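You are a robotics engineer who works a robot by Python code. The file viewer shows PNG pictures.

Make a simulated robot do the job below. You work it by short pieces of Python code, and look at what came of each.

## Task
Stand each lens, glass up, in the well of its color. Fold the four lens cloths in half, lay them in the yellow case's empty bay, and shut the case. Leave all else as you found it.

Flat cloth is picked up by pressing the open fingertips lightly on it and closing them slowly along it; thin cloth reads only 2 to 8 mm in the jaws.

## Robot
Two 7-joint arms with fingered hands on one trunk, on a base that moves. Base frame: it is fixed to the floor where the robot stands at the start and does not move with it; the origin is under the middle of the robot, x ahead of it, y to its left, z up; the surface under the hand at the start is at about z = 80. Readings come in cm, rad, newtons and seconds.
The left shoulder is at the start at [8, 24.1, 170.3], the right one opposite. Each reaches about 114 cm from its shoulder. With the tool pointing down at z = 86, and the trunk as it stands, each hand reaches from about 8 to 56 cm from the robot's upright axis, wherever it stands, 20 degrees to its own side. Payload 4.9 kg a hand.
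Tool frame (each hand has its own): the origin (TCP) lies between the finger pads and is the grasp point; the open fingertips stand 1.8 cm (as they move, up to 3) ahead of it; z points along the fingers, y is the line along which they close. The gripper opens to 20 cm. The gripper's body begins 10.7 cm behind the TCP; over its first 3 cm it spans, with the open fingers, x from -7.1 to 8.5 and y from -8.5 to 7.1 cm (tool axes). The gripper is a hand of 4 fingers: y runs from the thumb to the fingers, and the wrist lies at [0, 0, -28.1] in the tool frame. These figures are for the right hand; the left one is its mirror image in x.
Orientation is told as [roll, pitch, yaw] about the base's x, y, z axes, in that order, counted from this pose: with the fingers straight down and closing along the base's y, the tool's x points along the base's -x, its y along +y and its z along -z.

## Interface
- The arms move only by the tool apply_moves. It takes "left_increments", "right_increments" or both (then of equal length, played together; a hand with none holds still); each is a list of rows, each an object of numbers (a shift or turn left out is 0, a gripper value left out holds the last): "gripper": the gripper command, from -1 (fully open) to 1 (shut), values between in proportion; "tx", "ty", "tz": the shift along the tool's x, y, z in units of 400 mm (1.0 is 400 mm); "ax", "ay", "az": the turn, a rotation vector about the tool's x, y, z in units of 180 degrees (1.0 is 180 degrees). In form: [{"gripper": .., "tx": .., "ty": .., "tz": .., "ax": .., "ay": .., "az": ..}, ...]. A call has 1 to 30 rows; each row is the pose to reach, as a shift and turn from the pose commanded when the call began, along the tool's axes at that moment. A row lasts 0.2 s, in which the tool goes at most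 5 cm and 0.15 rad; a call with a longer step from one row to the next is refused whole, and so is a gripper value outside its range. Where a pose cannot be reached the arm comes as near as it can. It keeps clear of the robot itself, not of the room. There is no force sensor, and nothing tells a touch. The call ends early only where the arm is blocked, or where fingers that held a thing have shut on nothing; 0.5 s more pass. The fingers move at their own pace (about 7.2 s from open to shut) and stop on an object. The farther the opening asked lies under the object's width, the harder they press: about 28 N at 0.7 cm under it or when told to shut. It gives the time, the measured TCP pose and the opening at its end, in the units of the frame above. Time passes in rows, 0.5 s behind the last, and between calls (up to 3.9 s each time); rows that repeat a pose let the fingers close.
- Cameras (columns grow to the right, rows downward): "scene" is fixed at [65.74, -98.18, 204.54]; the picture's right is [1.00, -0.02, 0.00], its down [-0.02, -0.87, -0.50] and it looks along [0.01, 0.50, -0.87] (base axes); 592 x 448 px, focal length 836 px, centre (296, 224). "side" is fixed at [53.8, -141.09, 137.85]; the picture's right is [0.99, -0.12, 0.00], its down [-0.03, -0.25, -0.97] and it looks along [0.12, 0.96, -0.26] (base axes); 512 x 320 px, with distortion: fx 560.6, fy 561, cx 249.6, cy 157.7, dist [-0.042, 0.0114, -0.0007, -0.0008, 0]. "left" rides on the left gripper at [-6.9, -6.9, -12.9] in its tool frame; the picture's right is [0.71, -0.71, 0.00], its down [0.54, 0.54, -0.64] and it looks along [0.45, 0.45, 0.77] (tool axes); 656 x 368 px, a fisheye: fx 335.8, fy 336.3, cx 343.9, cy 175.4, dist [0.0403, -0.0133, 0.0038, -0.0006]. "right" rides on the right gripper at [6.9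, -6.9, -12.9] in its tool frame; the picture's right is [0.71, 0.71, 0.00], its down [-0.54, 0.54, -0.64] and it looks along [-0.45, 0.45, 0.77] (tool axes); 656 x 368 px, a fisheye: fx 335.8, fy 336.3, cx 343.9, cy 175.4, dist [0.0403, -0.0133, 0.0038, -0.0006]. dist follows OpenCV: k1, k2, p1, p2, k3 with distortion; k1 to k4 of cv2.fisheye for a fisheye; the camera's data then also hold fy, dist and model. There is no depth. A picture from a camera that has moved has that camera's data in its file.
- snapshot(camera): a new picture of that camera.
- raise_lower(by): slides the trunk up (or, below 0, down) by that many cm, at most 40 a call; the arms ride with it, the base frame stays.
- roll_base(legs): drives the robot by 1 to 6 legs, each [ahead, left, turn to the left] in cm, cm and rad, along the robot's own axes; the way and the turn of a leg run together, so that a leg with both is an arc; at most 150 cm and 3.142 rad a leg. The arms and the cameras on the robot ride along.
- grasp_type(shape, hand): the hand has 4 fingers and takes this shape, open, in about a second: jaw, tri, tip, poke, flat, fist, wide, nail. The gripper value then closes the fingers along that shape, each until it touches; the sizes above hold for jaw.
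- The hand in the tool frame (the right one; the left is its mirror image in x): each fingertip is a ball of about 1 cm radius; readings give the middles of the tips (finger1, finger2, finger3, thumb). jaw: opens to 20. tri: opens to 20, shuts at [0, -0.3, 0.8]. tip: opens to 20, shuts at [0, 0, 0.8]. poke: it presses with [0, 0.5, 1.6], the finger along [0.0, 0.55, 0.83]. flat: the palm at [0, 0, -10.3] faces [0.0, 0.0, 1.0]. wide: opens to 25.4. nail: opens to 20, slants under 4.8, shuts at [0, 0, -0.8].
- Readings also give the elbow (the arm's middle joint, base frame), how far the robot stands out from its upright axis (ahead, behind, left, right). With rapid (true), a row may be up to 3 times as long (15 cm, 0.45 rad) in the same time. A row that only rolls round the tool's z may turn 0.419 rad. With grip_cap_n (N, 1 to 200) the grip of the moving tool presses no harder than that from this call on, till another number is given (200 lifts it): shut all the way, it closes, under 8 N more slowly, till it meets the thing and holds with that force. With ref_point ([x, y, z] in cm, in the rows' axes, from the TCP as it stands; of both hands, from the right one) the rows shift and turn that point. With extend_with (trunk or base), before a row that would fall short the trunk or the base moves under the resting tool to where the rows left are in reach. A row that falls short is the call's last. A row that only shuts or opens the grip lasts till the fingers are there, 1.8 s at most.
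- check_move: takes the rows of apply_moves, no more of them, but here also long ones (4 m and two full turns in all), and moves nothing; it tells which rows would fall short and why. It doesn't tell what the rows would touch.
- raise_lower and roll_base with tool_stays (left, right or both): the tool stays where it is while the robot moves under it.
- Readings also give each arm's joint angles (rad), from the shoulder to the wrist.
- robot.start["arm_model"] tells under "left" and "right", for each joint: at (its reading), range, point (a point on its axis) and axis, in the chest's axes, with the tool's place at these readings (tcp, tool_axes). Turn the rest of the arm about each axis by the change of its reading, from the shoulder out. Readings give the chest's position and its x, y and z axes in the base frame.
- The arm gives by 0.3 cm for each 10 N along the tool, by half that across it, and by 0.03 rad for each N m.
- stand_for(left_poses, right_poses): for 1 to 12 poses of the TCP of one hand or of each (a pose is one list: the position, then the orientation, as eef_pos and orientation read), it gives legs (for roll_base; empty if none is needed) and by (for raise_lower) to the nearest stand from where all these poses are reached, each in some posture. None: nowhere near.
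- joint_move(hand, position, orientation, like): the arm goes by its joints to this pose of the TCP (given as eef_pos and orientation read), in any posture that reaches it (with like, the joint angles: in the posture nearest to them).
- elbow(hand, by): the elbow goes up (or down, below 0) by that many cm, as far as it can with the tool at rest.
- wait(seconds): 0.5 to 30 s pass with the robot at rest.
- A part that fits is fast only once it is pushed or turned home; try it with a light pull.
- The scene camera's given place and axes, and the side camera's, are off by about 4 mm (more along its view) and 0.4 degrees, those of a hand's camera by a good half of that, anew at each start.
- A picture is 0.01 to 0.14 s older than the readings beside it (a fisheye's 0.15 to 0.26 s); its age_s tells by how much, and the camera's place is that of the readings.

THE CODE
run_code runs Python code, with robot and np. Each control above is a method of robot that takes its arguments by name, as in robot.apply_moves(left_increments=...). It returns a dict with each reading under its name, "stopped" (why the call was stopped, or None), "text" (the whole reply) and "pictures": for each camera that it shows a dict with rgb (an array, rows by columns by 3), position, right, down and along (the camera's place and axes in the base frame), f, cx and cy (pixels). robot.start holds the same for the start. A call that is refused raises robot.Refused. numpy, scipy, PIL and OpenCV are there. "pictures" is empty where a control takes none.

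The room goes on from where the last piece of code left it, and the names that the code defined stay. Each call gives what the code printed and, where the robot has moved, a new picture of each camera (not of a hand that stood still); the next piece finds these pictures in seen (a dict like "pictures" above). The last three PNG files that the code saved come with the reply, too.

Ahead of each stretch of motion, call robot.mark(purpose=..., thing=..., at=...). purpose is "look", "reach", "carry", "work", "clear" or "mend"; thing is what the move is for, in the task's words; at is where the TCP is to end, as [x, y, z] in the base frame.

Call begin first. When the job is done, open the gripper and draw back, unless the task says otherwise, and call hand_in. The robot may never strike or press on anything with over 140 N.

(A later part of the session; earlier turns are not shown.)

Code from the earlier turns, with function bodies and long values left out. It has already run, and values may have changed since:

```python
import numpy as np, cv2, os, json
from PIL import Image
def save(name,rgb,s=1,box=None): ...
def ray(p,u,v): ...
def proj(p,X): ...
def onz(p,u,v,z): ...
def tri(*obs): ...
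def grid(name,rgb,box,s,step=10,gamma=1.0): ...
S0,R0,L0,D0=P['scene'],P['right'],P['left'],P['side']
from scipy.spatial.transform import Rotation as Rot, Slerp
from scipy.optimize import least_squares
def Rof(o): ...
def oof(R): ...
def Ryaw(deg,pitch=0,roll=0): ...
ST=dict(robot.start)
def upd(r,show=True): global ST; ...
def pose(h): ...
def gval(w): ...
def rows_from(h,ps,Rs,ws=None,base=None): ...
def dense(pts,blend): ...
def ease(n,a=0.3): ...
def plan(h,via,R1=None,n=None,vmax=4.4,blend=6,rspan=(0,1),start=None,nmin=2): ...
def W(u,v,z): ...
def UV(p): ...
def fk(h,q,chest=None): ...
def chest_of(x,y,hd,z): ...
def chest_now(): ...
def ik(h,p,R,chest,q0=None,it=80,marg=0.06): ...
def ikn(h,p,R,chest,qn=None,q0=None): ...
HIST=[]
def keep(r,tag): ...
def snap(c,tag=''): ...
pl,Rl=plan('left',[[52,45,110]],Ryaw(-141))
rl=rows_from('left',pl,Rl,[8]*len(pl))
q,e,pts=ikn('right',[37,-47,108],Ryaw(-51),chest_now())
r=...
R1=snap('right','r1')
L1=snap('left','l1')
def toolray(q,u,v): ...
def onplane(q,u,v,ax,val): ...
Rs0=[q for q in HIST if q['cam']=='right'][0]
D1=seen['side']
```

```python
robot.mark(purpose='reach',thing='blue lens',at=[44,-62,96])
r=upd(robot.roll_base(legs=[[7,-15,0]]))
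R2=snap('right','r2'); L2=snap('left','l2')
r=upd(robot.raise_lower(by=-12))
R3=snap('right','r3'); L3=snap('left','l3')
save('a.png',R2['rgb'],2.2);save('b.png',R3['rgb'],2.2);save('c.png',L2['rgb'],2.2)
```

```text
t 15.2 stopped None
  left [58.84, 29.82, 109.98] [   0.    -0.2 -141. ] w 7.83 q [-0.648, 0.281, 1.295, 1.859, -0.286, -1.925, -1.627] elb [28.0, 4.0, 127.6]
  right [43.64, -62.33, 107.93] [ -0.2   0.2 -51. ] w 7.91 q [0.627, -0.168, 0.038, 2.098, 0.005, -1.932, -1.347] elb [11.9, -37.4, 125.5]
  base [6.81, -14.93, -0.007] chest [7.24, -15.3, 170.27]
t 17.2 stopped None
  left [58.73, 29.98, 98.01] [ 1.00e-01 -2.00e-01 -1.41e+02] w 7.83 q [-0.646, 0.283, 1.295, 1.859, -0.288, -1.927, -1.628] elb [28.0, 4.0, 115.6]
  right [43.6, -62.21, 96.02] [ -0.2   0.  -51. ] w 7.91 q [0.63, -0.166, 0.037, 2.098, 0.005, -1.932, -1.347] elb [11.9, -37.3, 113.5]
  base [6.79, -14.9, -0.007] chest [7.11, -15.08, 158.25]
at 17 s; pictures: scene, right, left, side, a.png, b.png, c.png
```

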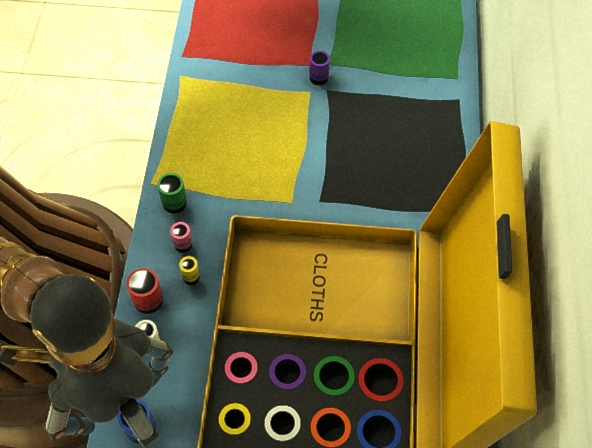

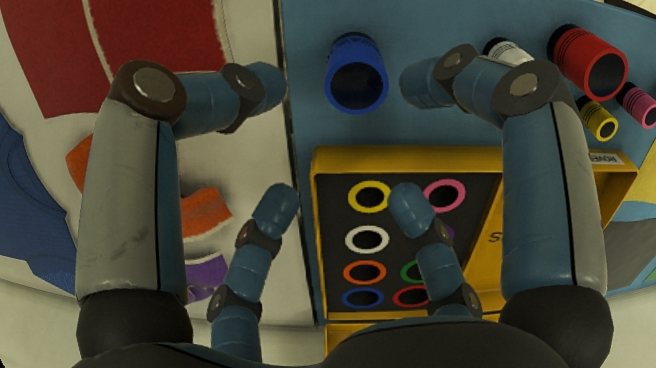

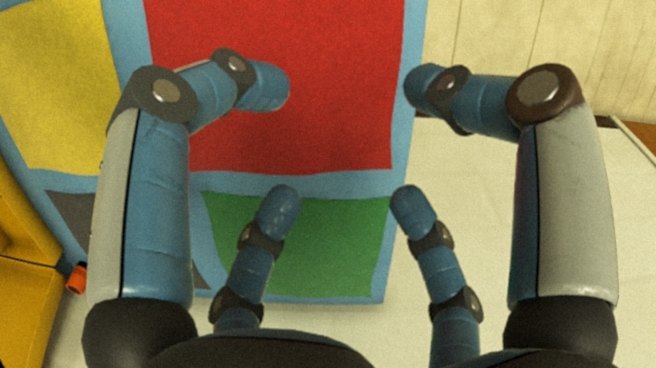

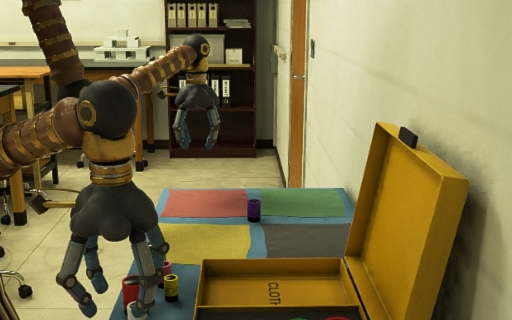

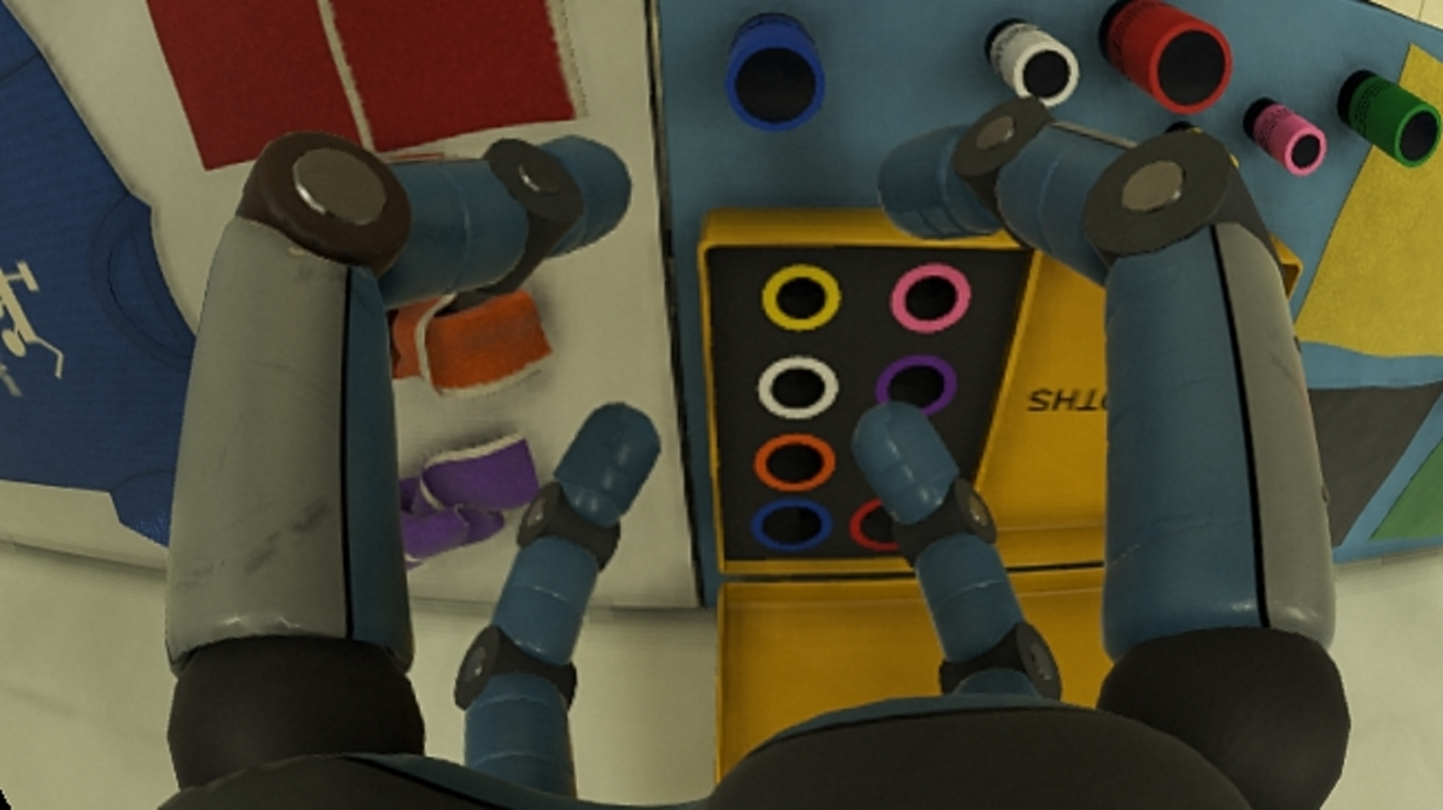

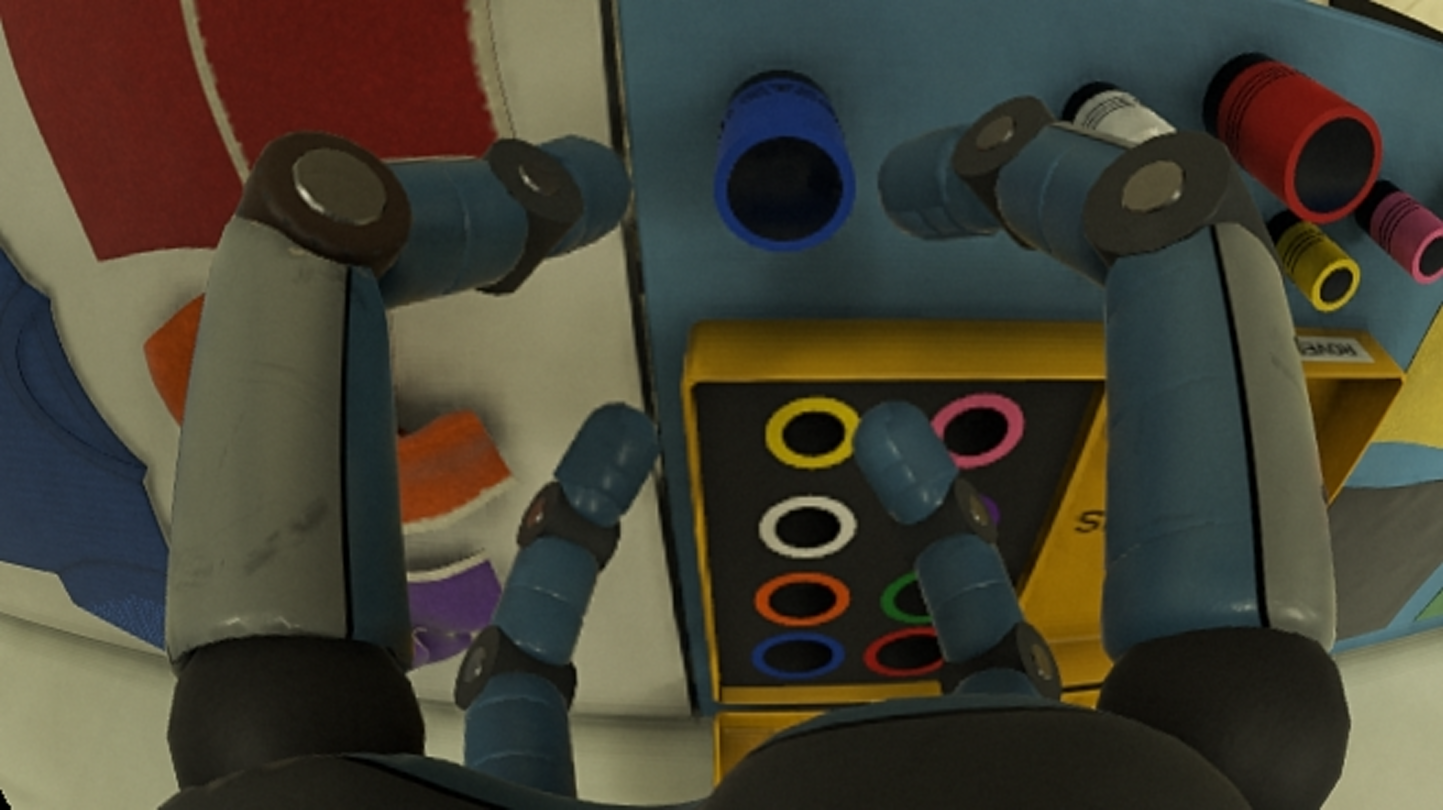

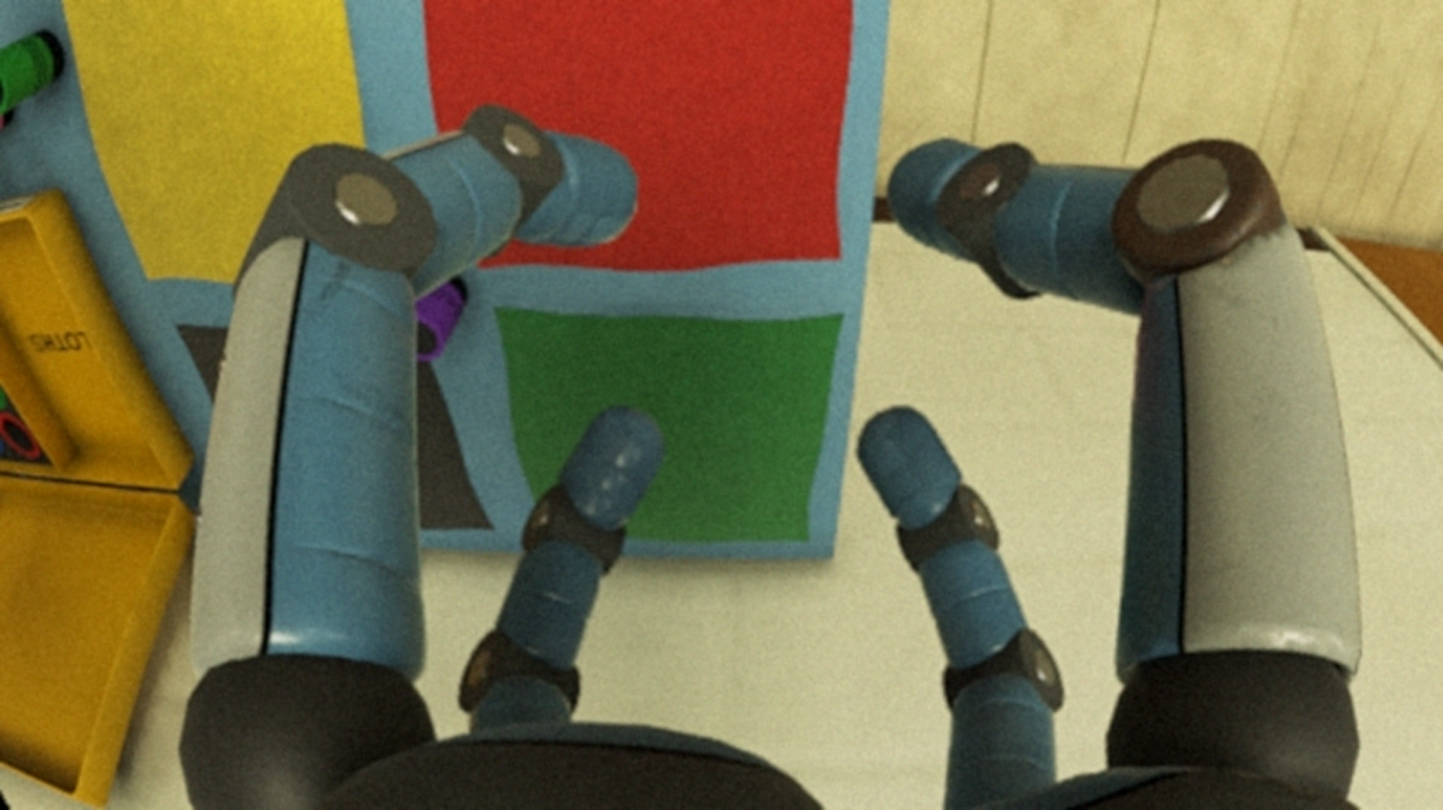

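```python
from scipy.ndimage import map_coordinates
def rays(p,uv):
    uv=np.atleast_2d(uv); f=p['f']; fy=p.get('fy',f); m=p.get('model')
    x=(uv[:,0]-p['cx'])/f; y=(uv[:,1]-p['cy'])/fy
    if m=='fisheye':
        td=np.hypot(x,y);k=p['dist'];th=td.copy()
        for i in range(10):
            th-=(th*(1+k[0]*th**2+k[1]*th**4+k[2]*th**6+k[3]*th**8)-td)/(1+3*k[0]*th**2+5*k[1]*th**4+7*k[2]*th**6+9*k[3]*th**8)
        s=np.sin(th)/np.maximum(td,1e-9); d=np.stack([x*s,y*s,np.cos(th)],1)
    elif m=='radial':
        K=np.array([[f,0,p['cx']],[0,fy,p['cy']],[0,0,1.]])
        xy=cv2.undistortPoints(uv[:,None,:].astype(float),K,np.array(p['dist']))[:,0]; d=np.c_[xy,np.ones(len(xy))]
    else: d=np.stack([x,y,np.ones(len(x))],1)
    w=d@np.array([p['right'],p['down'],p['along']]); return w/np.linalg.norm(w,axis=1)[:,None]
def backz(p,uv,z):
    d=rays(p,uv); o=np.array(p['position']); return o+d*((z-o[2])/d[:,2])[:,None]
def samp(rgb,uv):
    return np.stack([map_coordinates(rgb[...,c].astype(float),[uv[...,1],uv[...,0]],order=1,mode='nearest') for c in range(3)],-1)
COL=dict(pink=(200,70,105),purple=(85,30,105),green=(30,110,35),red=(150,25,15),yellow=(180,155,10),white=(190,185,150),orange=(190,65,10),blue=(25,45,110))
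def iscol(c,name):
    c=np.array(c,float); r=np.array(COL[name],float)
    cs=(c@r)/(np.linalg.norm(c,axis=-1)*np.linalg.norm(r)+1e-9)
    return (cs>(0.985 if name=='white' else 0.955))&(np.linalg.norm(c,axis=-1)>0.55*np.linalg.norm(r))
def edges(p,c,r,name,side,dl=0.4,n=60,tol=38,axes=None):
    # side=+1: colour lies outside the circle; -1: colour lies inside
    a=np.linspace(0,2*np.pi,n,endpoint=False); t=np.linspace(-dl,dl,33)
    ex,ey=(np.array([1.,0,0]),np.array([0,1.,0])) if axes is None else axes
    X=np.array(c)+((r+side*t)[None,:,None]*(np.cos(a)[:,None]*ex+np.sin(a)[:,None]*ey)[:,None,:])
    uv=proj(p,X.reshape(-1,3)).reshape(n,len(t),2); H,Wd=p['rgb'].shape[:2]
    pr=samp(p['rgb'],uv); ok=(uv[...,0].min(1)>1)&(uv[...,1].min(1)>1)&(uv[...,0].max(1)<Wd-2)&(uv[...,1].max(1)<H-2)
    out=[]; lo=pr[:,:3].mean(1); good=[]
    for i in range(n):
        if not ok[i]: continue
        m=iscol(pr[i],name)
        if m.sum()<4 or m[0] : continue
        ref=np.array(COL[name],float); s0=(pr[i]-lo[i])@(ref-lo[i]); s0[~m]=-1e9; j=int(np.argmax(s0))
        hi=pr[i,j]; d=hi-lo[i]
        if np.linalg.norm(d)<35: continue
        s=(pr[i]-lo[i])@d/(d@d); k=j
        while k>0 and s[k]>0.5: k-=1
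        if k==0: continue
        f=(0.5-s[k])/(s[k+1]-s[k]); out.append(uv[i,k]*(1-f)+uv[i,k+1]*f); good.append(i)
    if len(out)<6: return np.zeros((0,2))
    out=np.array(out); l=lo[good]; med=np.median(l,0); 
    return out[np.linalg.norm(l-med,axis=1)<tol]
def circfit(p,uv,c,r,fixr=False):
    X=backz(p,uv,c[2])[:,:2]
    s=least_squares(lambda x:np.r_[np.linalg.norm(X-x[:2],axis=1)-x[2],(x[2]-r)*(10 if fixr else 0.3)],[c[0],c[1],r],loss='soft_l1',f_scale=0.04)
    res=s.fun[:-1]; return np.array([s.x[0],s.x[1],c[2]]),s.x[2],res
def findcirc(p,c,r,name,side,dls=(0.7,0.45,0.35),tol=38):
    c=np.array(c,float); r0=r
    for dl in dls:
        uv=edges(p,c,r,name,side,dl,tol=tol)
        if len(uv)<12: return None
        c,r,res=circfit(p,uv,c,r0)
    k=np.abs(res)<max(0.06,3*np.median(np.abs(res)))
    return c,r,uv[k],res[k].std()
WP=dict(pink=(240.5,367),purple=(287,371),green=(333.5,375),red=(380.5,379),yellow=(234,418.5),white=(282,423),orange=(330.5,427),blue=(379,431))
RIN=dict(pink=1.6,purple=1.9,green=2.2,red=2.5,yellow=1.5,white=1.8,orange=2.1,blue=2.4)
ZW=84.3
for n,(u,v) in WP.items():
    c=onz(S0,u,v,ZW); a=findcirc(S0,c,RIN[n],n,1); b=findcirc(S0,c,RIN[n]+.85,n,-1)
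    print(n,a[0].round(2),round(a[1],2),len(a[2]),round(a[3],3),'|',b[0].round(2),round(b[1],2),len(b[2]),round(b[3],3))
    for nm,p in(('R0',Rs0),('R1',R1),('R2',R2),('R3',R3)):
        c2=a[0]+np.array([.7,0,0])
        a2=findcirc(p,c2,a[1],n,1); b2=findcirc(p,c2,b[1],n,-1)
        print('    ',nm,*[(x[0].round(2)[:2],round(x[1],2),len(x[2]),round(x[3],3)) if x else None for x in(a2,b2)])
```

```text
pink [ 58.16 -53.78  84.3 ] 1.62 60 0.012 | [ 58.16 -53.78  84.3 ] 2.48 60 0.013
     R0 (array([ 59.1, -53.1]), np.float64(1.62), 60, np.float64(0.013)) (array([ 59.1 , -53.09]), np.float64(2.44), 60, np.float64(0.018))
     R1 (array([ 58.56, -52.97]), np.float64(1.61), 60, np.float64(0.019)) (array([ 58.56, -52.96]), np.float64(2.42), 59, np.float64(0.021))
     R2 (array([ 58.63, -53.46]), np.float64(1.61), 60, np.float64(0.014)) (array([ 58.63, -53.46]), np.float64(2.42), 60, np.float64(0.018))
     R3 (array([ 58.31, -53.44]), np.float64(1.59), 52, np.float64(0.015)) (array([ 58.3 , -53.44]), np.float64(2.38), 43, np.float64(0.017))
purple [ 65.17 -54.54  84.3 ] 1.92 60 0.011 | [ 65.17 -54.54  84.3 ] 2.76 60 0.014
     R0 (array([ 66.05, -53.8 ]), np.float64(1.92), 60, np.float64(0.017)) (array([ 66.06, -53.8 ]), np.float64(2.73), 60, np.float64(0.018))
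     R1 (array([ 65.42, -53.67]), np.float64(1.9), 60, np.float64(0.015)) (array([ 65.43, -53.66]), np.float64(2.71), 60, np.float64(0.016))
     R2 (array([ 65.52, -54.17]), np.float64(1.9), 48, np.float64(0.016)) (array([ 65.51, -54.16]), np.float64(2.7), 47, np.float64(0.014))
     R3 None None
green [ 72.17 -55.3   84.3 ] 2.22 60 0.015 | [ 72.17 -55.29  84.3 ] 3.05 60 0.016
     R0 (array([ 73.02, -54.5 ]), np.float64(2.23), 59, np.float64(0.022)) (array([ 73.02, -54.49]), np.float64(3.03), 50, np.float64(0.024))
     R1 (array([ 72.33, -54.37]), np.float64(2.2), 60, np.float64(0.032)) (array([ 72.33, -54.37]), np.float64(3.0), 58, np.float64(0.026))
     R2 None None
     R3 None None
red [ 79.16 -56.05  84.3 ] 2.5 60 0.011 | [ 79.16 -56.04  84.3 ] 3.36 60 0.012
     R0 None None
     R1 (array([ 79.21, -55.07]), np.float64(2.46), 57, np.float64(0.02)) (array([ 79.22, -55.06]), np.float64(3.33), 54, np.float64(0.023))
     R2 (array([ 79.28, -55.56]), np.float64(2.47), 28, np.float64(0.018)) (array([ 79.28, -55.44]), np.float64(3.38), 27, np.float64(0.015))
     R3 (array([ 78.68, -55.53]), np.float64(2.43), 43, np.float64(0.021)) None
yellow [ 57.34 -61.67  84.3 ] 1.47 60 0.014 | [ 57.34 -61.66  84.3 ] 2.33 60 0.017
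     R0 (array([ 58.32, -60.88]), np.float64(1.48), 44, np.float64(0.015)) (array([ 58.32, -60.9 ]), np.float64(2.3), 36, np.float64(0.015))
     R1 (array([ 57.81, -60.73]), np.float64(1.46), 46, np.float64(0.018)) None
     R2 (array([ 57.88, -61.23]), np.float64(1.47), 60, np.float64(0.014)) (array([ 57.87, -61.22]), np.float64(2.28), 60, np.float64(0.017))
     R3 (array([ 57.57, -61.11]), np.float64(1.46), 60, np.float64(0.015)) (array([ 57.56, -61.09]), np.float64(2.25), 50, np.float64(0.016))
white [ 64.35 -62.41  84.3 ] 1.77 60 0.014 | [ 64.35 -62.42  84.3 ] 2.63 60 0.016
     R0 None None
     R1 None None
     R2 (array([ 64.77, -61.92]), np.float64(1.76), 60, np.float64(0.02)) (array([ 64.77, -61.91]), np.float64(2.57), 60, np.float64(0.024))
     R3 (array([ 64.36, -61.78]), np.float64(1.74), 60, np.float64(0.019)) (array([ 64.36, -61.79]), np.float64(2.54), 59, np.float64(0.019))
orange [ 71.35 -63.17  84.3 ] 2.07 60 0.011 | [ 71.35 -63.17  84.3 ] 2.92 50 0.014
     R0 None None
     R1 None None
     R2 (array([ 71.67, -62.61]), np.float64(2.04), 60, np.float64(0.016)) (array([ 71.65, -62.6 ]), np.float64(2.86), 59, np.float64(0.017))
     R3 (array([ 71.17, -62.48]), np.float64(2.02), 60, np.float64(0.022)) (array([ 71.17, -62.47]), np.float64(2.83), 60, np.float64(0.018))
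blue [ 78.35 -63.92  84.3 ] 2.36 48 0.012 | [ 78.34 -63.92  84.3 ] 3.21 43 0.014
     R0 None None
     R1 None None
     R2 (array([ 78.53, -63.32]), np.float64(2.33), 58, np.float64(0.024)) (array([ 78.56, -63.32]), np.float64(3.16), 59, np.float64(0.023))
     R3 (array([ 77.97, -63.17]), np.float64(2.31), 60, np.float64(0.025)) (array([ 78.  , -63.16]), np.float64(3.13), 58, np.float64(0.027))
at 17 s; pictures: none, as the robot has not moved
```

```python
S0['cam']='scene'; D0['cam']='side'; Ls0=[q for q in HIST if q['cam']=='left'][0]
CAL={k:np.zeros(6) for k in('scene','side','right','left')}
def corr(p,cal=None,extra=None):
    c=(CAL if cal is None else cal)[p['cam']].copy()
    if extra is not None: c=c+extra
    M=np.array([p['right'],p['down'],p['along']],float).T
    U,_,Vt=np.linalg.svd(M); M=U@Vt
    q=dict(p); q['position']=np.array(p['position'])+M@c[:3]; M2=M@Rot.from_rotvec(c[3:]).as_matrix()
    q['right'],q['down'],q['along']=M2.T; return q
OBS=[]  # (pic, key, pixel of centre, sigma)
PT={}
def addcirc(p,key,c,r,name,side,minn=40,sig=0.25,tol=38,dls=(0.7,0.45,0.35)):
    pc=corr(p); a=findcirc(pc,c,r,name,side,dls=dls,tol=tol)
    if a is None or len(a[2])<minn or a[3]>0.06 or abs(a[1]-r)>0.25: return None
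    OBS.append((p,key,proj(pc,a[0]),sig)); return a
for n,(u,v) in WP.items():
    c=onz(S0,u,v,ZW); PT['w'+n]=c+np.array([.5,.5,0])
    addcirc(S0,'w'+n,c,RIN[n],n,1)
    for p in(Rs0,R1,R2,R3): addcirc(p,'w'+n,c+np.array([.4,.7,0]),RIN[n],n,1,minn=44)
LT=dict(green=([46.97,-21.9,86.46],1.55),pink=([48.69,-30.78,86.],1.0),yellow=([50.32,-36.79,85.79],.88),red=([43.57,-40.69,87.51],1.9),white=([44.41,-48.22,86.31],1.15),purple=([72.85,5.63,86.17],1.3),blue=([43.8,-61.4,87.2],1.75))
for n,(c,r) in LT.items():
    PT['l'+n]=np.array(c)
    for nm,p in(('S',S0),('R0',Rs0),('R1',R1),('R2',R2),('R3',R3),('L0',Ls0)):
        cc=np.array(c)+(np.array([-.8,-.3,0]) if nm=='S' else 0)
        a=addcirc(p,'l'+n,cc,r,n,1,minn=28,sig=0.35,dls=(0.8,0.45,0.35))
        if a: print(n,nm,a[0].round(2),round(a[1],2),len(a[2]),round(a[3],3))
# hand-picked corners
def addpt(key,*obs,sig=0.8):
    PT[key]=tri(*[(corr(p),u,v) for p,u,v in obs])[0]
    for p,u,v in obs: OBS.append((p,key,np.array([u,v],float),sig))
def o(u,v,s): return (u+.5)/s-.5,(v+.5)/s-.5
addpt('t_y1',(S0,*o(451,190,2.5)),(Rs0,*o(1058,473,2.2)),(Ls0,*o(690,282,2.2)),(D0,158.5,222.5),(L1,85.3,35.7))
addpt('t_y2',(S0,*o(775,231,2.5)),(Rs0,*o(847,568,2.2)),(Ls0,*o(463,33,2.2)),(D0,249.5,224.5))
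addpt('t_y3',(S0,*o(731,506,2.5)),(Rs0,*o(706,439,2.2)),(L1,38.7,163),(L2,*o(148,277,2.2)))
addpt('t_y4',(S0,*o(377,461,2.5)),(Rs0,*o(953,305,2.2)),(Ls0,*o(969,105,2.2)),(D0,138.7,261.7),(R1,*o(1224,125,2.2)),(R2,*o(1410,43,2.2)))
addpt('t_k3',(S0,*o(801,503,2.5)),(Rs0,*o(672,466,2.2)),(L1,51.2,179.2),(L2,*o(176,324,2.2)))
addpt('t_r1',(S0,*o(455,141,2.5)),(Rs0,*o(1081,495,2.2)),(Ls0,*o(646,316,2.2)),(L1,108,27.7),(D0,160,216))
addpt('t_r2',(Ls0,*o(474,453,2.2)),(L1,271.3,2.5),(D0,169,189.5))
addpt('t_r4',(L1,288.3,162),(L2,*o(841,259,2.2)),(D0,245,189.7))
addpt('t_g3',(L1,299,267.3),(L2,*o(810,541,2.2)),(Ls0,*o(47,86,2.2)),(D0,336.5,189))
addpt('t_k2',(S0,*o(1149,249,2.5)),(L2,*o(494,529,2.2)),(Rs0,*o(668,650,2.2)))
addpt('t_g2',(S0,*o(826,163,2.5)),(L2,*o(496,308,2.2)))
def bundle():
    global CAL,ZT
    keys=sorted({k for _,k,_,_ in OBS}); cams=list(CAL); pics=[]
    for p,*_ in OBS:
        if p['cam'] in('left','right') and not any(p is q for q in pics): pics.append(p)
    x0=np.r_[np.concatenate([CAL[c] for c in cams]),np.zeros(6*len(pics)),np.concatenate([PT[k] for k in keys]),84.3,80.1]
    groups={}
    for p,k,uv,s in OBS: groups.setdefault(id(p),[p,[],[],[]]); g=groups[id(p)]; g[1].append(keys.index(k)); g[2].append(uv); g[3].append(s)
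    def f(x):
        cal={c:x[6*i:6*i+6] for i,c in enumerate(cams)}; ex=x[24:24+6*len(pics)].reshape(-1,6); X=x[24+6*len(pics):-2].reshape(-1,3); res=[]
        for p,ii,uv,s in groups.values():
            j=[i for i,q in enumerate(pics) if q is p]
            res.append(((np.atleast_2d(proj(corr(p,cal,ex[j[0]] if j else None),X[ii]))-np.array(uv))/np.array(s)[:,None]).ravel())
        for c in cams:
            sg=np.array([.4,.4,.8,.007,.007,.007])*(1 if c in('scene','side') else .55); res.append(cal[c]/sg)
        res.append((ex/np.array([.07,.07,.07,.002,.002,.002])).ravel())
        res.append(np.array([(X[i,2]-x[-2])/.02 if k[0]=='w' else (X[i,2]-x[-1])/.05 if k[0]=='t' else 0 for i,k in enumerate(keys)]))
        return np.concatenate(res)
    s=least_squares(f,x0,loss='soft_l1',f_scale=2,x_scale='jac'); x=s.x
    CAL={c:x[6*i:6*i+6] for i,c in enumerate(cams)}; X=x[24+6*len(pics):-2].reshape(-1,3)
    sd=np.sqrt(np.diag(np.linalg.inv(s.jac.T@s.jac)))[24+6*len(pics):-2].reshape(-1,3)
    for i,k in enumerate(keys): PT[k]=X[i]
    ZT=x[-1]
    print('rms',np.sqrt((s.fun**2).mean()),'zwell',x[-2],'ztable',x[-1])
    for c in cams: print(c,CAL[c][:3].round(2),np.degrees(CAL[c][3:]).round(2))
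    for i,k in enumerate(keys): print(k,X[i].round(2),UV(X[i]).round(2),sd[i].round(2))
bundle()
```

```text
green S [ 45.95 -22.01  86.46] 1.71 44 0.016
green R0 [ 47.37 -21.75  86.46] 1.74 58 0.024
green R2 [ 47.   -21.96  86.46] 1.73 53 0.016
green L0 [ 47.27 -21.55  86.46] 1.7 60 0.015
pink R0 [ 49.02 -30.48  86.  ] 1.09 60 0.022
pink R2 [ 48.65 -30.92  86.  ] 1.1 60 0.013
pink R3 [ 48.48 -31.12  86.  ] 1.1 34 0.011
yellow S [ 49.57 -36.87  85.79] 0.94 38 0.013
yellow R0 [ 50.64 -36.51  85.79] 0.96 60 0.021
yellow R1 [ 50.23 -36.48  85.79] 0.95 60 0.017
yellow R3 [ 50.08 -37.02  85.79] 0.96 60 0.01
red S [ 42.82 -40.8   87.51] 1.98 29 0.018
red R0 [ 43.97 -40.47  87.51] 1.98 60 0.012
red R2 [ 43.65 -40.83  87.51] 1.98 60 0.009
red R3 [ 43.54 -40.9   87.51] 1.97 60 0.007
white S [ 43.61 -48.33  86.31] 1.25 40 0.013
white R0 [ 44.83 -47.96  86.31] 1.26 60 0.014
white R1 [ 44.49 -47.9   86.31] 1.26 60 0.014
white R2 [ 44.48 -48.26  86.31] 1.26 55 0.012
purple S [71.9   5.21 86.17] 1.4 60 0.019
purple R0 [73.12  5.91 86.17] 1.31 37 0.047
purple R1 [72.44  5.43 86.17] 1.34 32 0.02
purple L0 [73.39  6.12 86.17] 1.4 43 0.02
blue S [ 43.08 -61.76  87.2 ] 1.85 55 0.016
blue R2 [ 44.08 -61.54  87.2 ] 1.85 60 0.011
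blue R3 [ 44.   -61.41  87.2 ] 1.85 60 0.009
rms 0.3258575814441094 zwell 83.440236281784 ztable 80.22130372762503
scene [ 0.25  0.11 -0.05] [ 0.22  0.43 -0.15]
side [0.04 0.09 0.59] [-0.01 -0.12 -0.13]
right [ 0.12  0.05 -0.04] [-0.   -0.03  0.34]
left [ 0.11 -0.01 -0.08] [-0.01  0.09 -0.01]
lblue [ 44.25 -61.3   86.85] [ 50.71 -56.07  86.85] [0.11 0.11 0.25]
lgreen [ 47.24 -21.72  86.66] [ 49.34 -16.4   86.66] [0.08 0.1  0.23]
lpink [ 49.14 -30.1   85.48] [ 52.14 -24.52  85.48] [0.11 0.15 0.27]
lpurple [73.3   6.01 86.07] [72.2  14.02 86.07] [0.11 0.14 0.28]
lred [ 43.97 -40.21  87.05] [ 48.12 -35.15  87.05] [0.09 0.11 0.24]
lwhite [ 44.77 -47.8   85.86] [ 49.75 -42.6   85.86] [0.1  0.1  0.24]
lyellow [ 50.75 -36.21  85.25] [ 54.42 -30.42  85.25] [0.09 0.1  0.24]
t_g2 [75.51  9.36 80.21] [74.03 17.59 80.21] [0.15 0.15 0.25]
t_g3 [103.54  30.28  80.23] [99.59 41.46 80.23] [0.22 0.18 0.25]
t_k2 [99.67  0.5  80.22] [99.01 11.44 80.22] [0.18 0.17 0.25]
t_k3 [ 72.56 -21.59  80.21] [ 74.49 -13.5   80.21] [0.13 0.14 0.25]
t_r1 [46.86 11.88 80.22] [45.27 16.95 80.22] [0.11 0.13 0.25]
t_r2 [49.05 36.64 80.22] [44.73 41.8  80.22] [0.13 0.15 0.25]
t_r4 [74.13 34.07 80.22] [69.94 42.   80.22] [0.15 0.15 0.25]
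t_y1 [46.73  6.95 80.22] [45.68 12.04 80.22] [0.11 0.14 0.25]
t_y2 [71.48  2.71 80.22] [70.75 10.53 80.22] [0.12 0.14 0.25]
t_y3 [ 67.66 -21.79  80.23] [ 69.64 -14.24  80.23] [0.13 0.14 0.25]
t_y4 [ 42.91 -17.64  80.23] [ 44.58 -12.83  80.23] [0.1  0.11 0.25]
wblue [ 79.71 -63.29  83.44] [ 86.17 -54.16  83.44] [0.15 0.13 0.24]
wgreen [ 73.49 -54.59  83.44] [ 79.04 -46.2   83.44] [0.13 0.12 0.24]
worange [ 72.65 -62.54  83.44] [ 79.08 -54.19  83.44] [0.14 0.13 0.24]
wpink [ 59.36 -53.08  83.44] [ 64.83 -46.25  83.44] [0.11 0.11 0.24]
wpurple [ 66.42 -53.84  83.44] [ 71.93 -46.22  83.44] [0.12 0.11 0.24]
wred [ 80.54 -55.34  83.44] [ 86.13 -46.17  83.44] [0.14 0.13 0.24]
wwhite [ 65.59 -61.78  83.44] [ 71.97 -54.21  83.44] [0.12 0.12 0.24]
wyellow [ 58.53 -61.04  83.44] [ 64.88 -54.24  83.44] [0.11 0.12 0.24]
at 17 s; pictures: none, as the robot has not moved
```

```python
for n in WP:
    for p in (R2,R3,S0):
        a=findcirc(corr(p),PT['w'+n],RIN[n],n,1,dls=(.4,.3))
        if a and len(a[2])>45: print('hole',n,round(a[1],3),end='; ')
    print()
for n in LT:
    for p in(Rs0,R1,R2,R3):
        pc=corr(p); c=PT['l'+n]; a=findcirc(pc,c,LT[n][1]+.1,n,1,dls=(.35,.3))
        if not a or len(a[2])<50: continue
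        uv=edges(pc,a[0],a[1]+.45,n,-1,0.3)
        if len(uv)>10:
            rr=np.linalg.norm(backz(pc,uv,c[2])[:,:2]-a[0][:2],axis=1); print(n,'glass',round(a[1],2),'outer',np.median(rr).round(2),len(uv))
def overlay(name,p,curves,box,s,gamma=0.7):
    x0,y0,x1,y1=box; im=(255*(p['rgb'][y0:y1,x0:x1]/255.)**gamma).astype(np.uint8)
    im=cv2.resize(im,None,fx=s,fy=s,interpolation=cv2.INTER_CUBIC).copy()
    for C in curves:
        uv=(np.atleast_2d(proj(corr(p),C))-[x0,y0]+.5)*s-.5
        for a in uv:
            if np.all(np.abs(a)<1e4): cv2.circle(im,(int(round(a[0])),int(round(a[1]))),1,(255,255,255),-1)
    Image.fromarray(im).save(name)
def circ(c,r,n=40):
    a=np.linspace(0,2*np.pi,n,endpoint=False); return np.array(c)+r*np.stack([np.cos(a),np.sin(a),0*a],1)
def seg(a,b,n=30): return np.linspace(np.array(a,float),np.array(b,float),n)
c=PT['lblue']; c2=PT['lred']
overlay('a.png',R3,[circ(c,2.25),circ([c[0],c[1],80.05],2.25),circ([c[0],c[1],80.05],2.0)],(300,15,410,125),8,0.55)
overlay('b.png',R3,[circ(c2,2.4),circ([c2[0],c2[1],80.05],2.4)],(520,10,656,150),7,0.55)
grid('c.png',D0['rgb'],(130,190,270,320),8,gamma=0.6)
```

```text
hole pink 1.654; hole pink 1.657; hole pink 1.638; 
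hole purple 1.954; hole purple 1.938; 
hole green 2.246; 
hole red 2.531; 
hole yellow 1.513; hole yellow 1.51; hole yellow 1.483; 
hole white 1.803; hole white 1.809; hole white 1.783; 
hole orange 2.1; hole orange 2.099; hole orange 2.085; 
hole blue 2.393; hole blue 2.403; hole blue 2.385; 
green glass 1.74 outer 2.15 30
green glass 1.74 outer 2.16 24
pink glass 1.11 outer 1.61 35
pink glass 1.12 outer 1.59 34
yellow glass 0.97 outer 1.46 43
yellow glass 0.97 outer 1.45 38
yellow glass 0.99 outer 1.43 42
red glass 2.01 outer 2.5 41
red glass 2.02 outer 2.49 31
red glass 2.03 outer 2.48 16
white glass 1.28 outer 1.73 43
white glass 1.27 outer 1.72 43
white glass 1.28 outer 1.73 36
blue glass 1.88 outer 2.33 41
blue glass 1.89 outer 2.32 43
at 17 s; pictures: a.png, b.png, c.png
```

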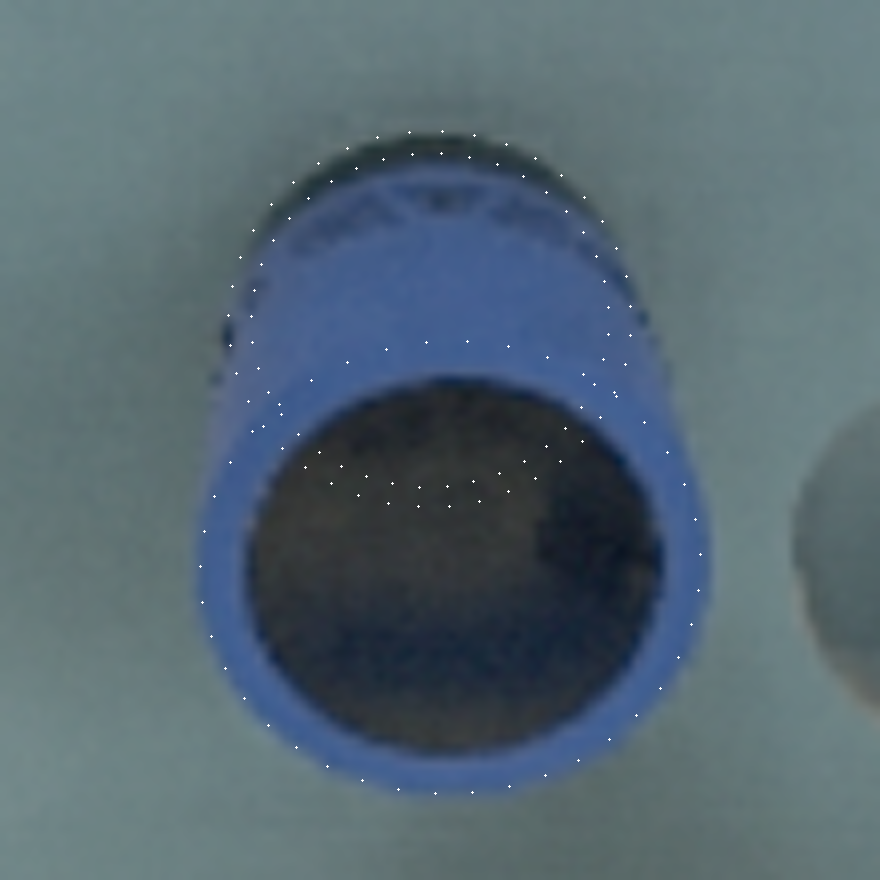

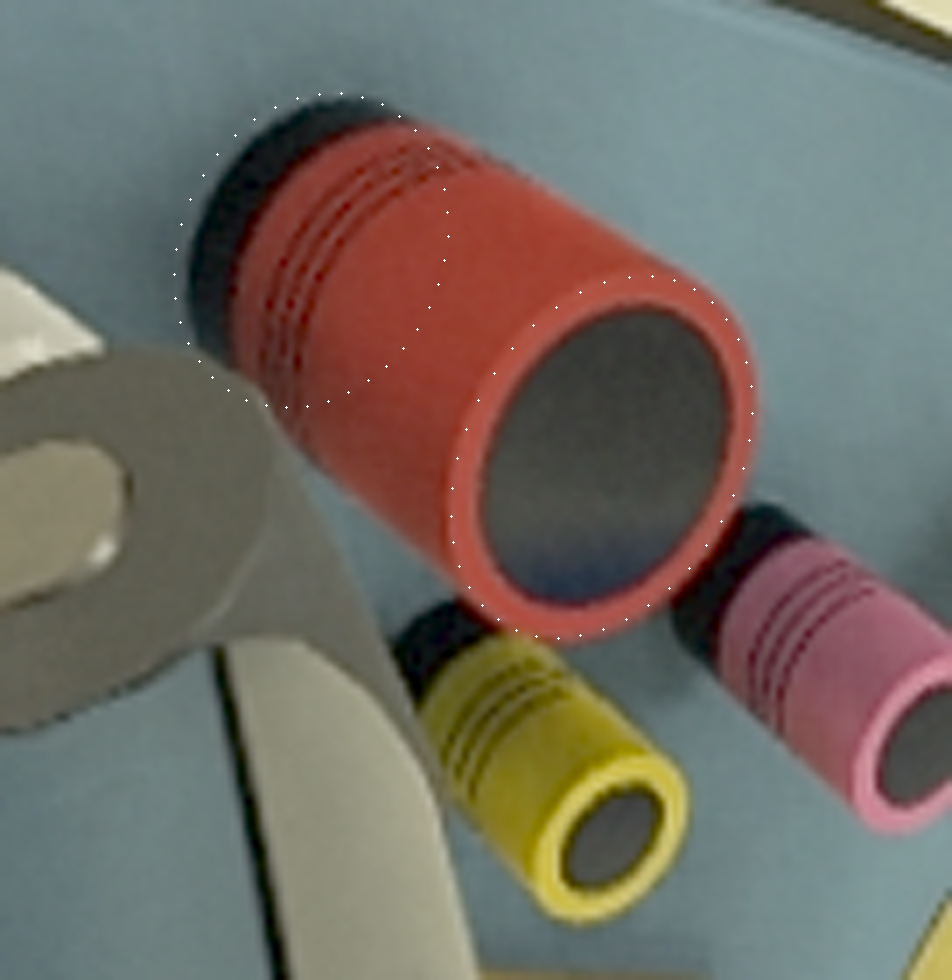

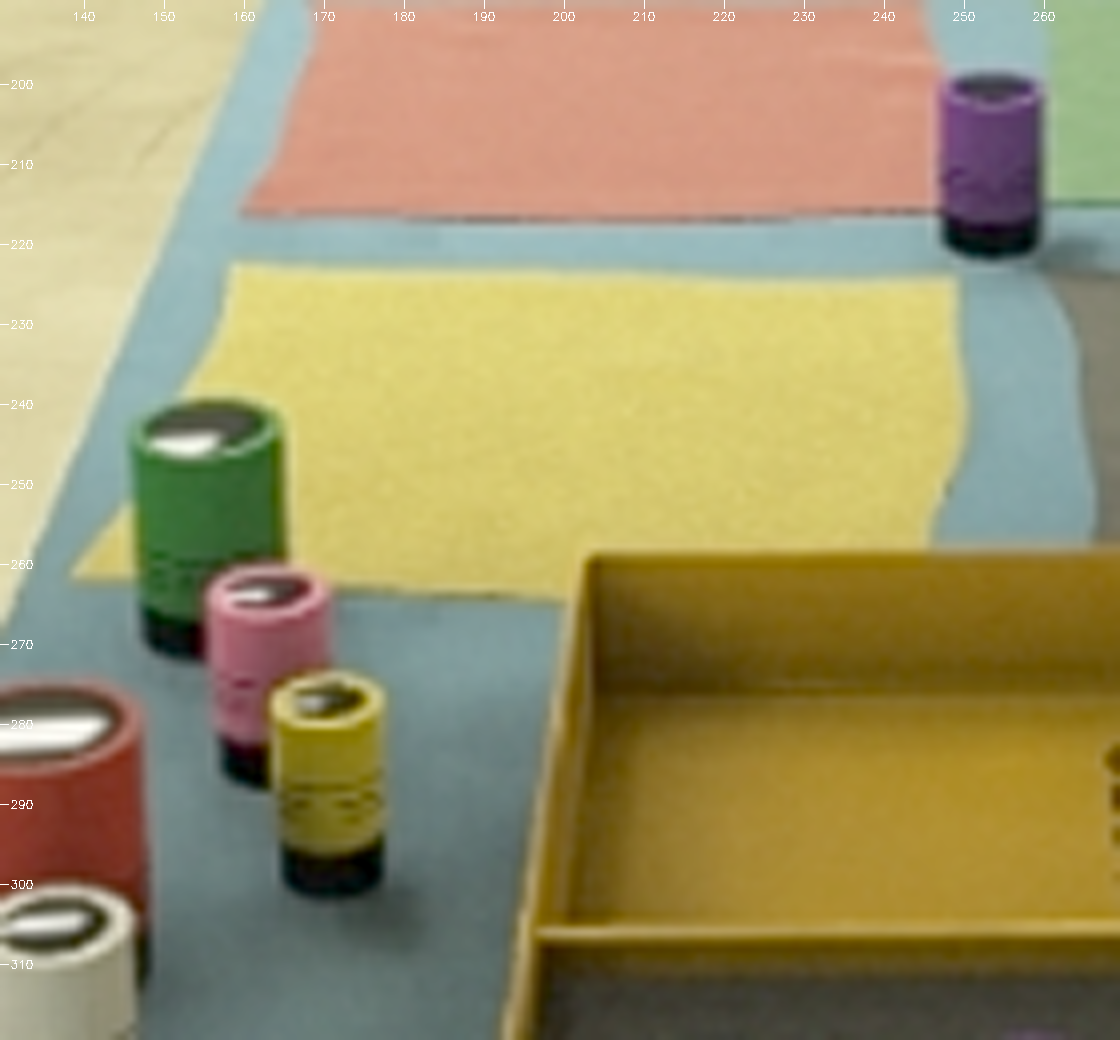

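```python
def T(*obs):
    X,e=tri(*[(corr(p),u,v) for p,u,v in obs]); return UV(X).round(2),e
print('FL',T((S0,231.3,215.6),(Rs0,335.5,172),(D0,202.3,258.5),(R3,*o(1406,377,2.2)),(R1,*o(1090,361,2.2))))
print('FR',T((R3,*o(682,379,2.2)),(R2,*o(697,245,2.2)),(R1,*o(484,361,2.2))))
print('BL',T((S0,416.3,229.5),(D0,342.5,257.5),(L1,57,241)))
print('BR',T((R3,*o(718,703,2.2)),(R2,*o(718,574,2.2))))
print('div front',T((S0,217.5,326.5),(Rs0,246,90),(D0,196,306),(R1,*o(790,361,2.2))))
print('div back',T((S0,412,342.5),(D0,358,305),(R1,*o(779,620,2.2))))
print('lid TL rim',T((S0,490,121),(D0,376.5,121.8),(L1,18,357.5),(L2,*o(78,797,2.2))))
print('lid TL back',T((S0,519,126),(L1,29.5,364.5),(L2,*o(105,808,2.2))))
print('lid TR rim',T((S0,502.5,407),(D0,442,175.5)))
print('lid TR back',T((S0,536.5,412),(D0,469.5,180)))
print('lid BL rim',T((S0,420,230),(D0,344,255.5),(L1,57,243)))
print('handle',T((S0,504,213.5),(D0,401,126.5)),T((S0,504,275),(D0,412,135)),T((S0,509,214),(D0,405.5,127)),T((S0,499,277),(D0,410.5,147)))
print('orange top',T((L1,71,260),(L3,72.5,289)),' foot',UV(onz(corr(L1),81.5,243,80.1)),UV(onz(corr(L1),71,260,86.3)))
grid('a.png',L3['rgb'],(20,230,130,330),9,gamma=0.7)
```

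```text
FL (array([ 60.2 , -20.53,  84.76]), [0.07, 0.15, 0.17, 0.06, 0.16])
FR (array([ 60.74, -60.27,  84.26]), [0.08, 0.07, 0.0])
BL (array([ 90.93, -20.32,  84.65]), [0.08, 0.09, 0.07])
BR (array([ 91.15, -60.  ,  84.59]), [0.2, 0.2])
div front (array([ 60.53, -40.47,  84.52]), [0.04, 0.18, 0.29, 0.16])
div back (array([ 90.6 , -40.25,  84.3 ]), [0.09, 0.12, 0.07])
lid TL rim (array([ 96.73, -20.25, 114.92]), [0.04, 0.15, 0.34, 0.22])
lid TL back (array([100.71, -20.39, 114.47]), [0.01, 0.02, 0.03])
lid TR rim (array([ 96.88, -59.76, 115.32]), [0.15, 0.15])
lid TR back (array([100.81, -59.76, 114.65]), [0.1, 0.1])
lid BL rim (array([ 91.36, -20.46,  85.03]), [0.12, 0.11, 0.1])
handle (array([ 97.43, -36.13, 117.37]), [0.11, 0.11]) (array([ 96.96, -44.71, 117.74]), [0.21, 0.21]) (array([ 98.15, -36.1 , 117.27]), [0.01, 0.01]) (array([ 97.  , -43.89, 115.51]), [0.09, 0.09])
orange top (array([ 95.85, -17.59,  86.38]), [0.05, 0.05])  foot [ 96.59884694 -18.07572134  80.1       ] [ 95.9575131  -17.64726751  86.3       ]
at 17 s; pictures: a.png
```

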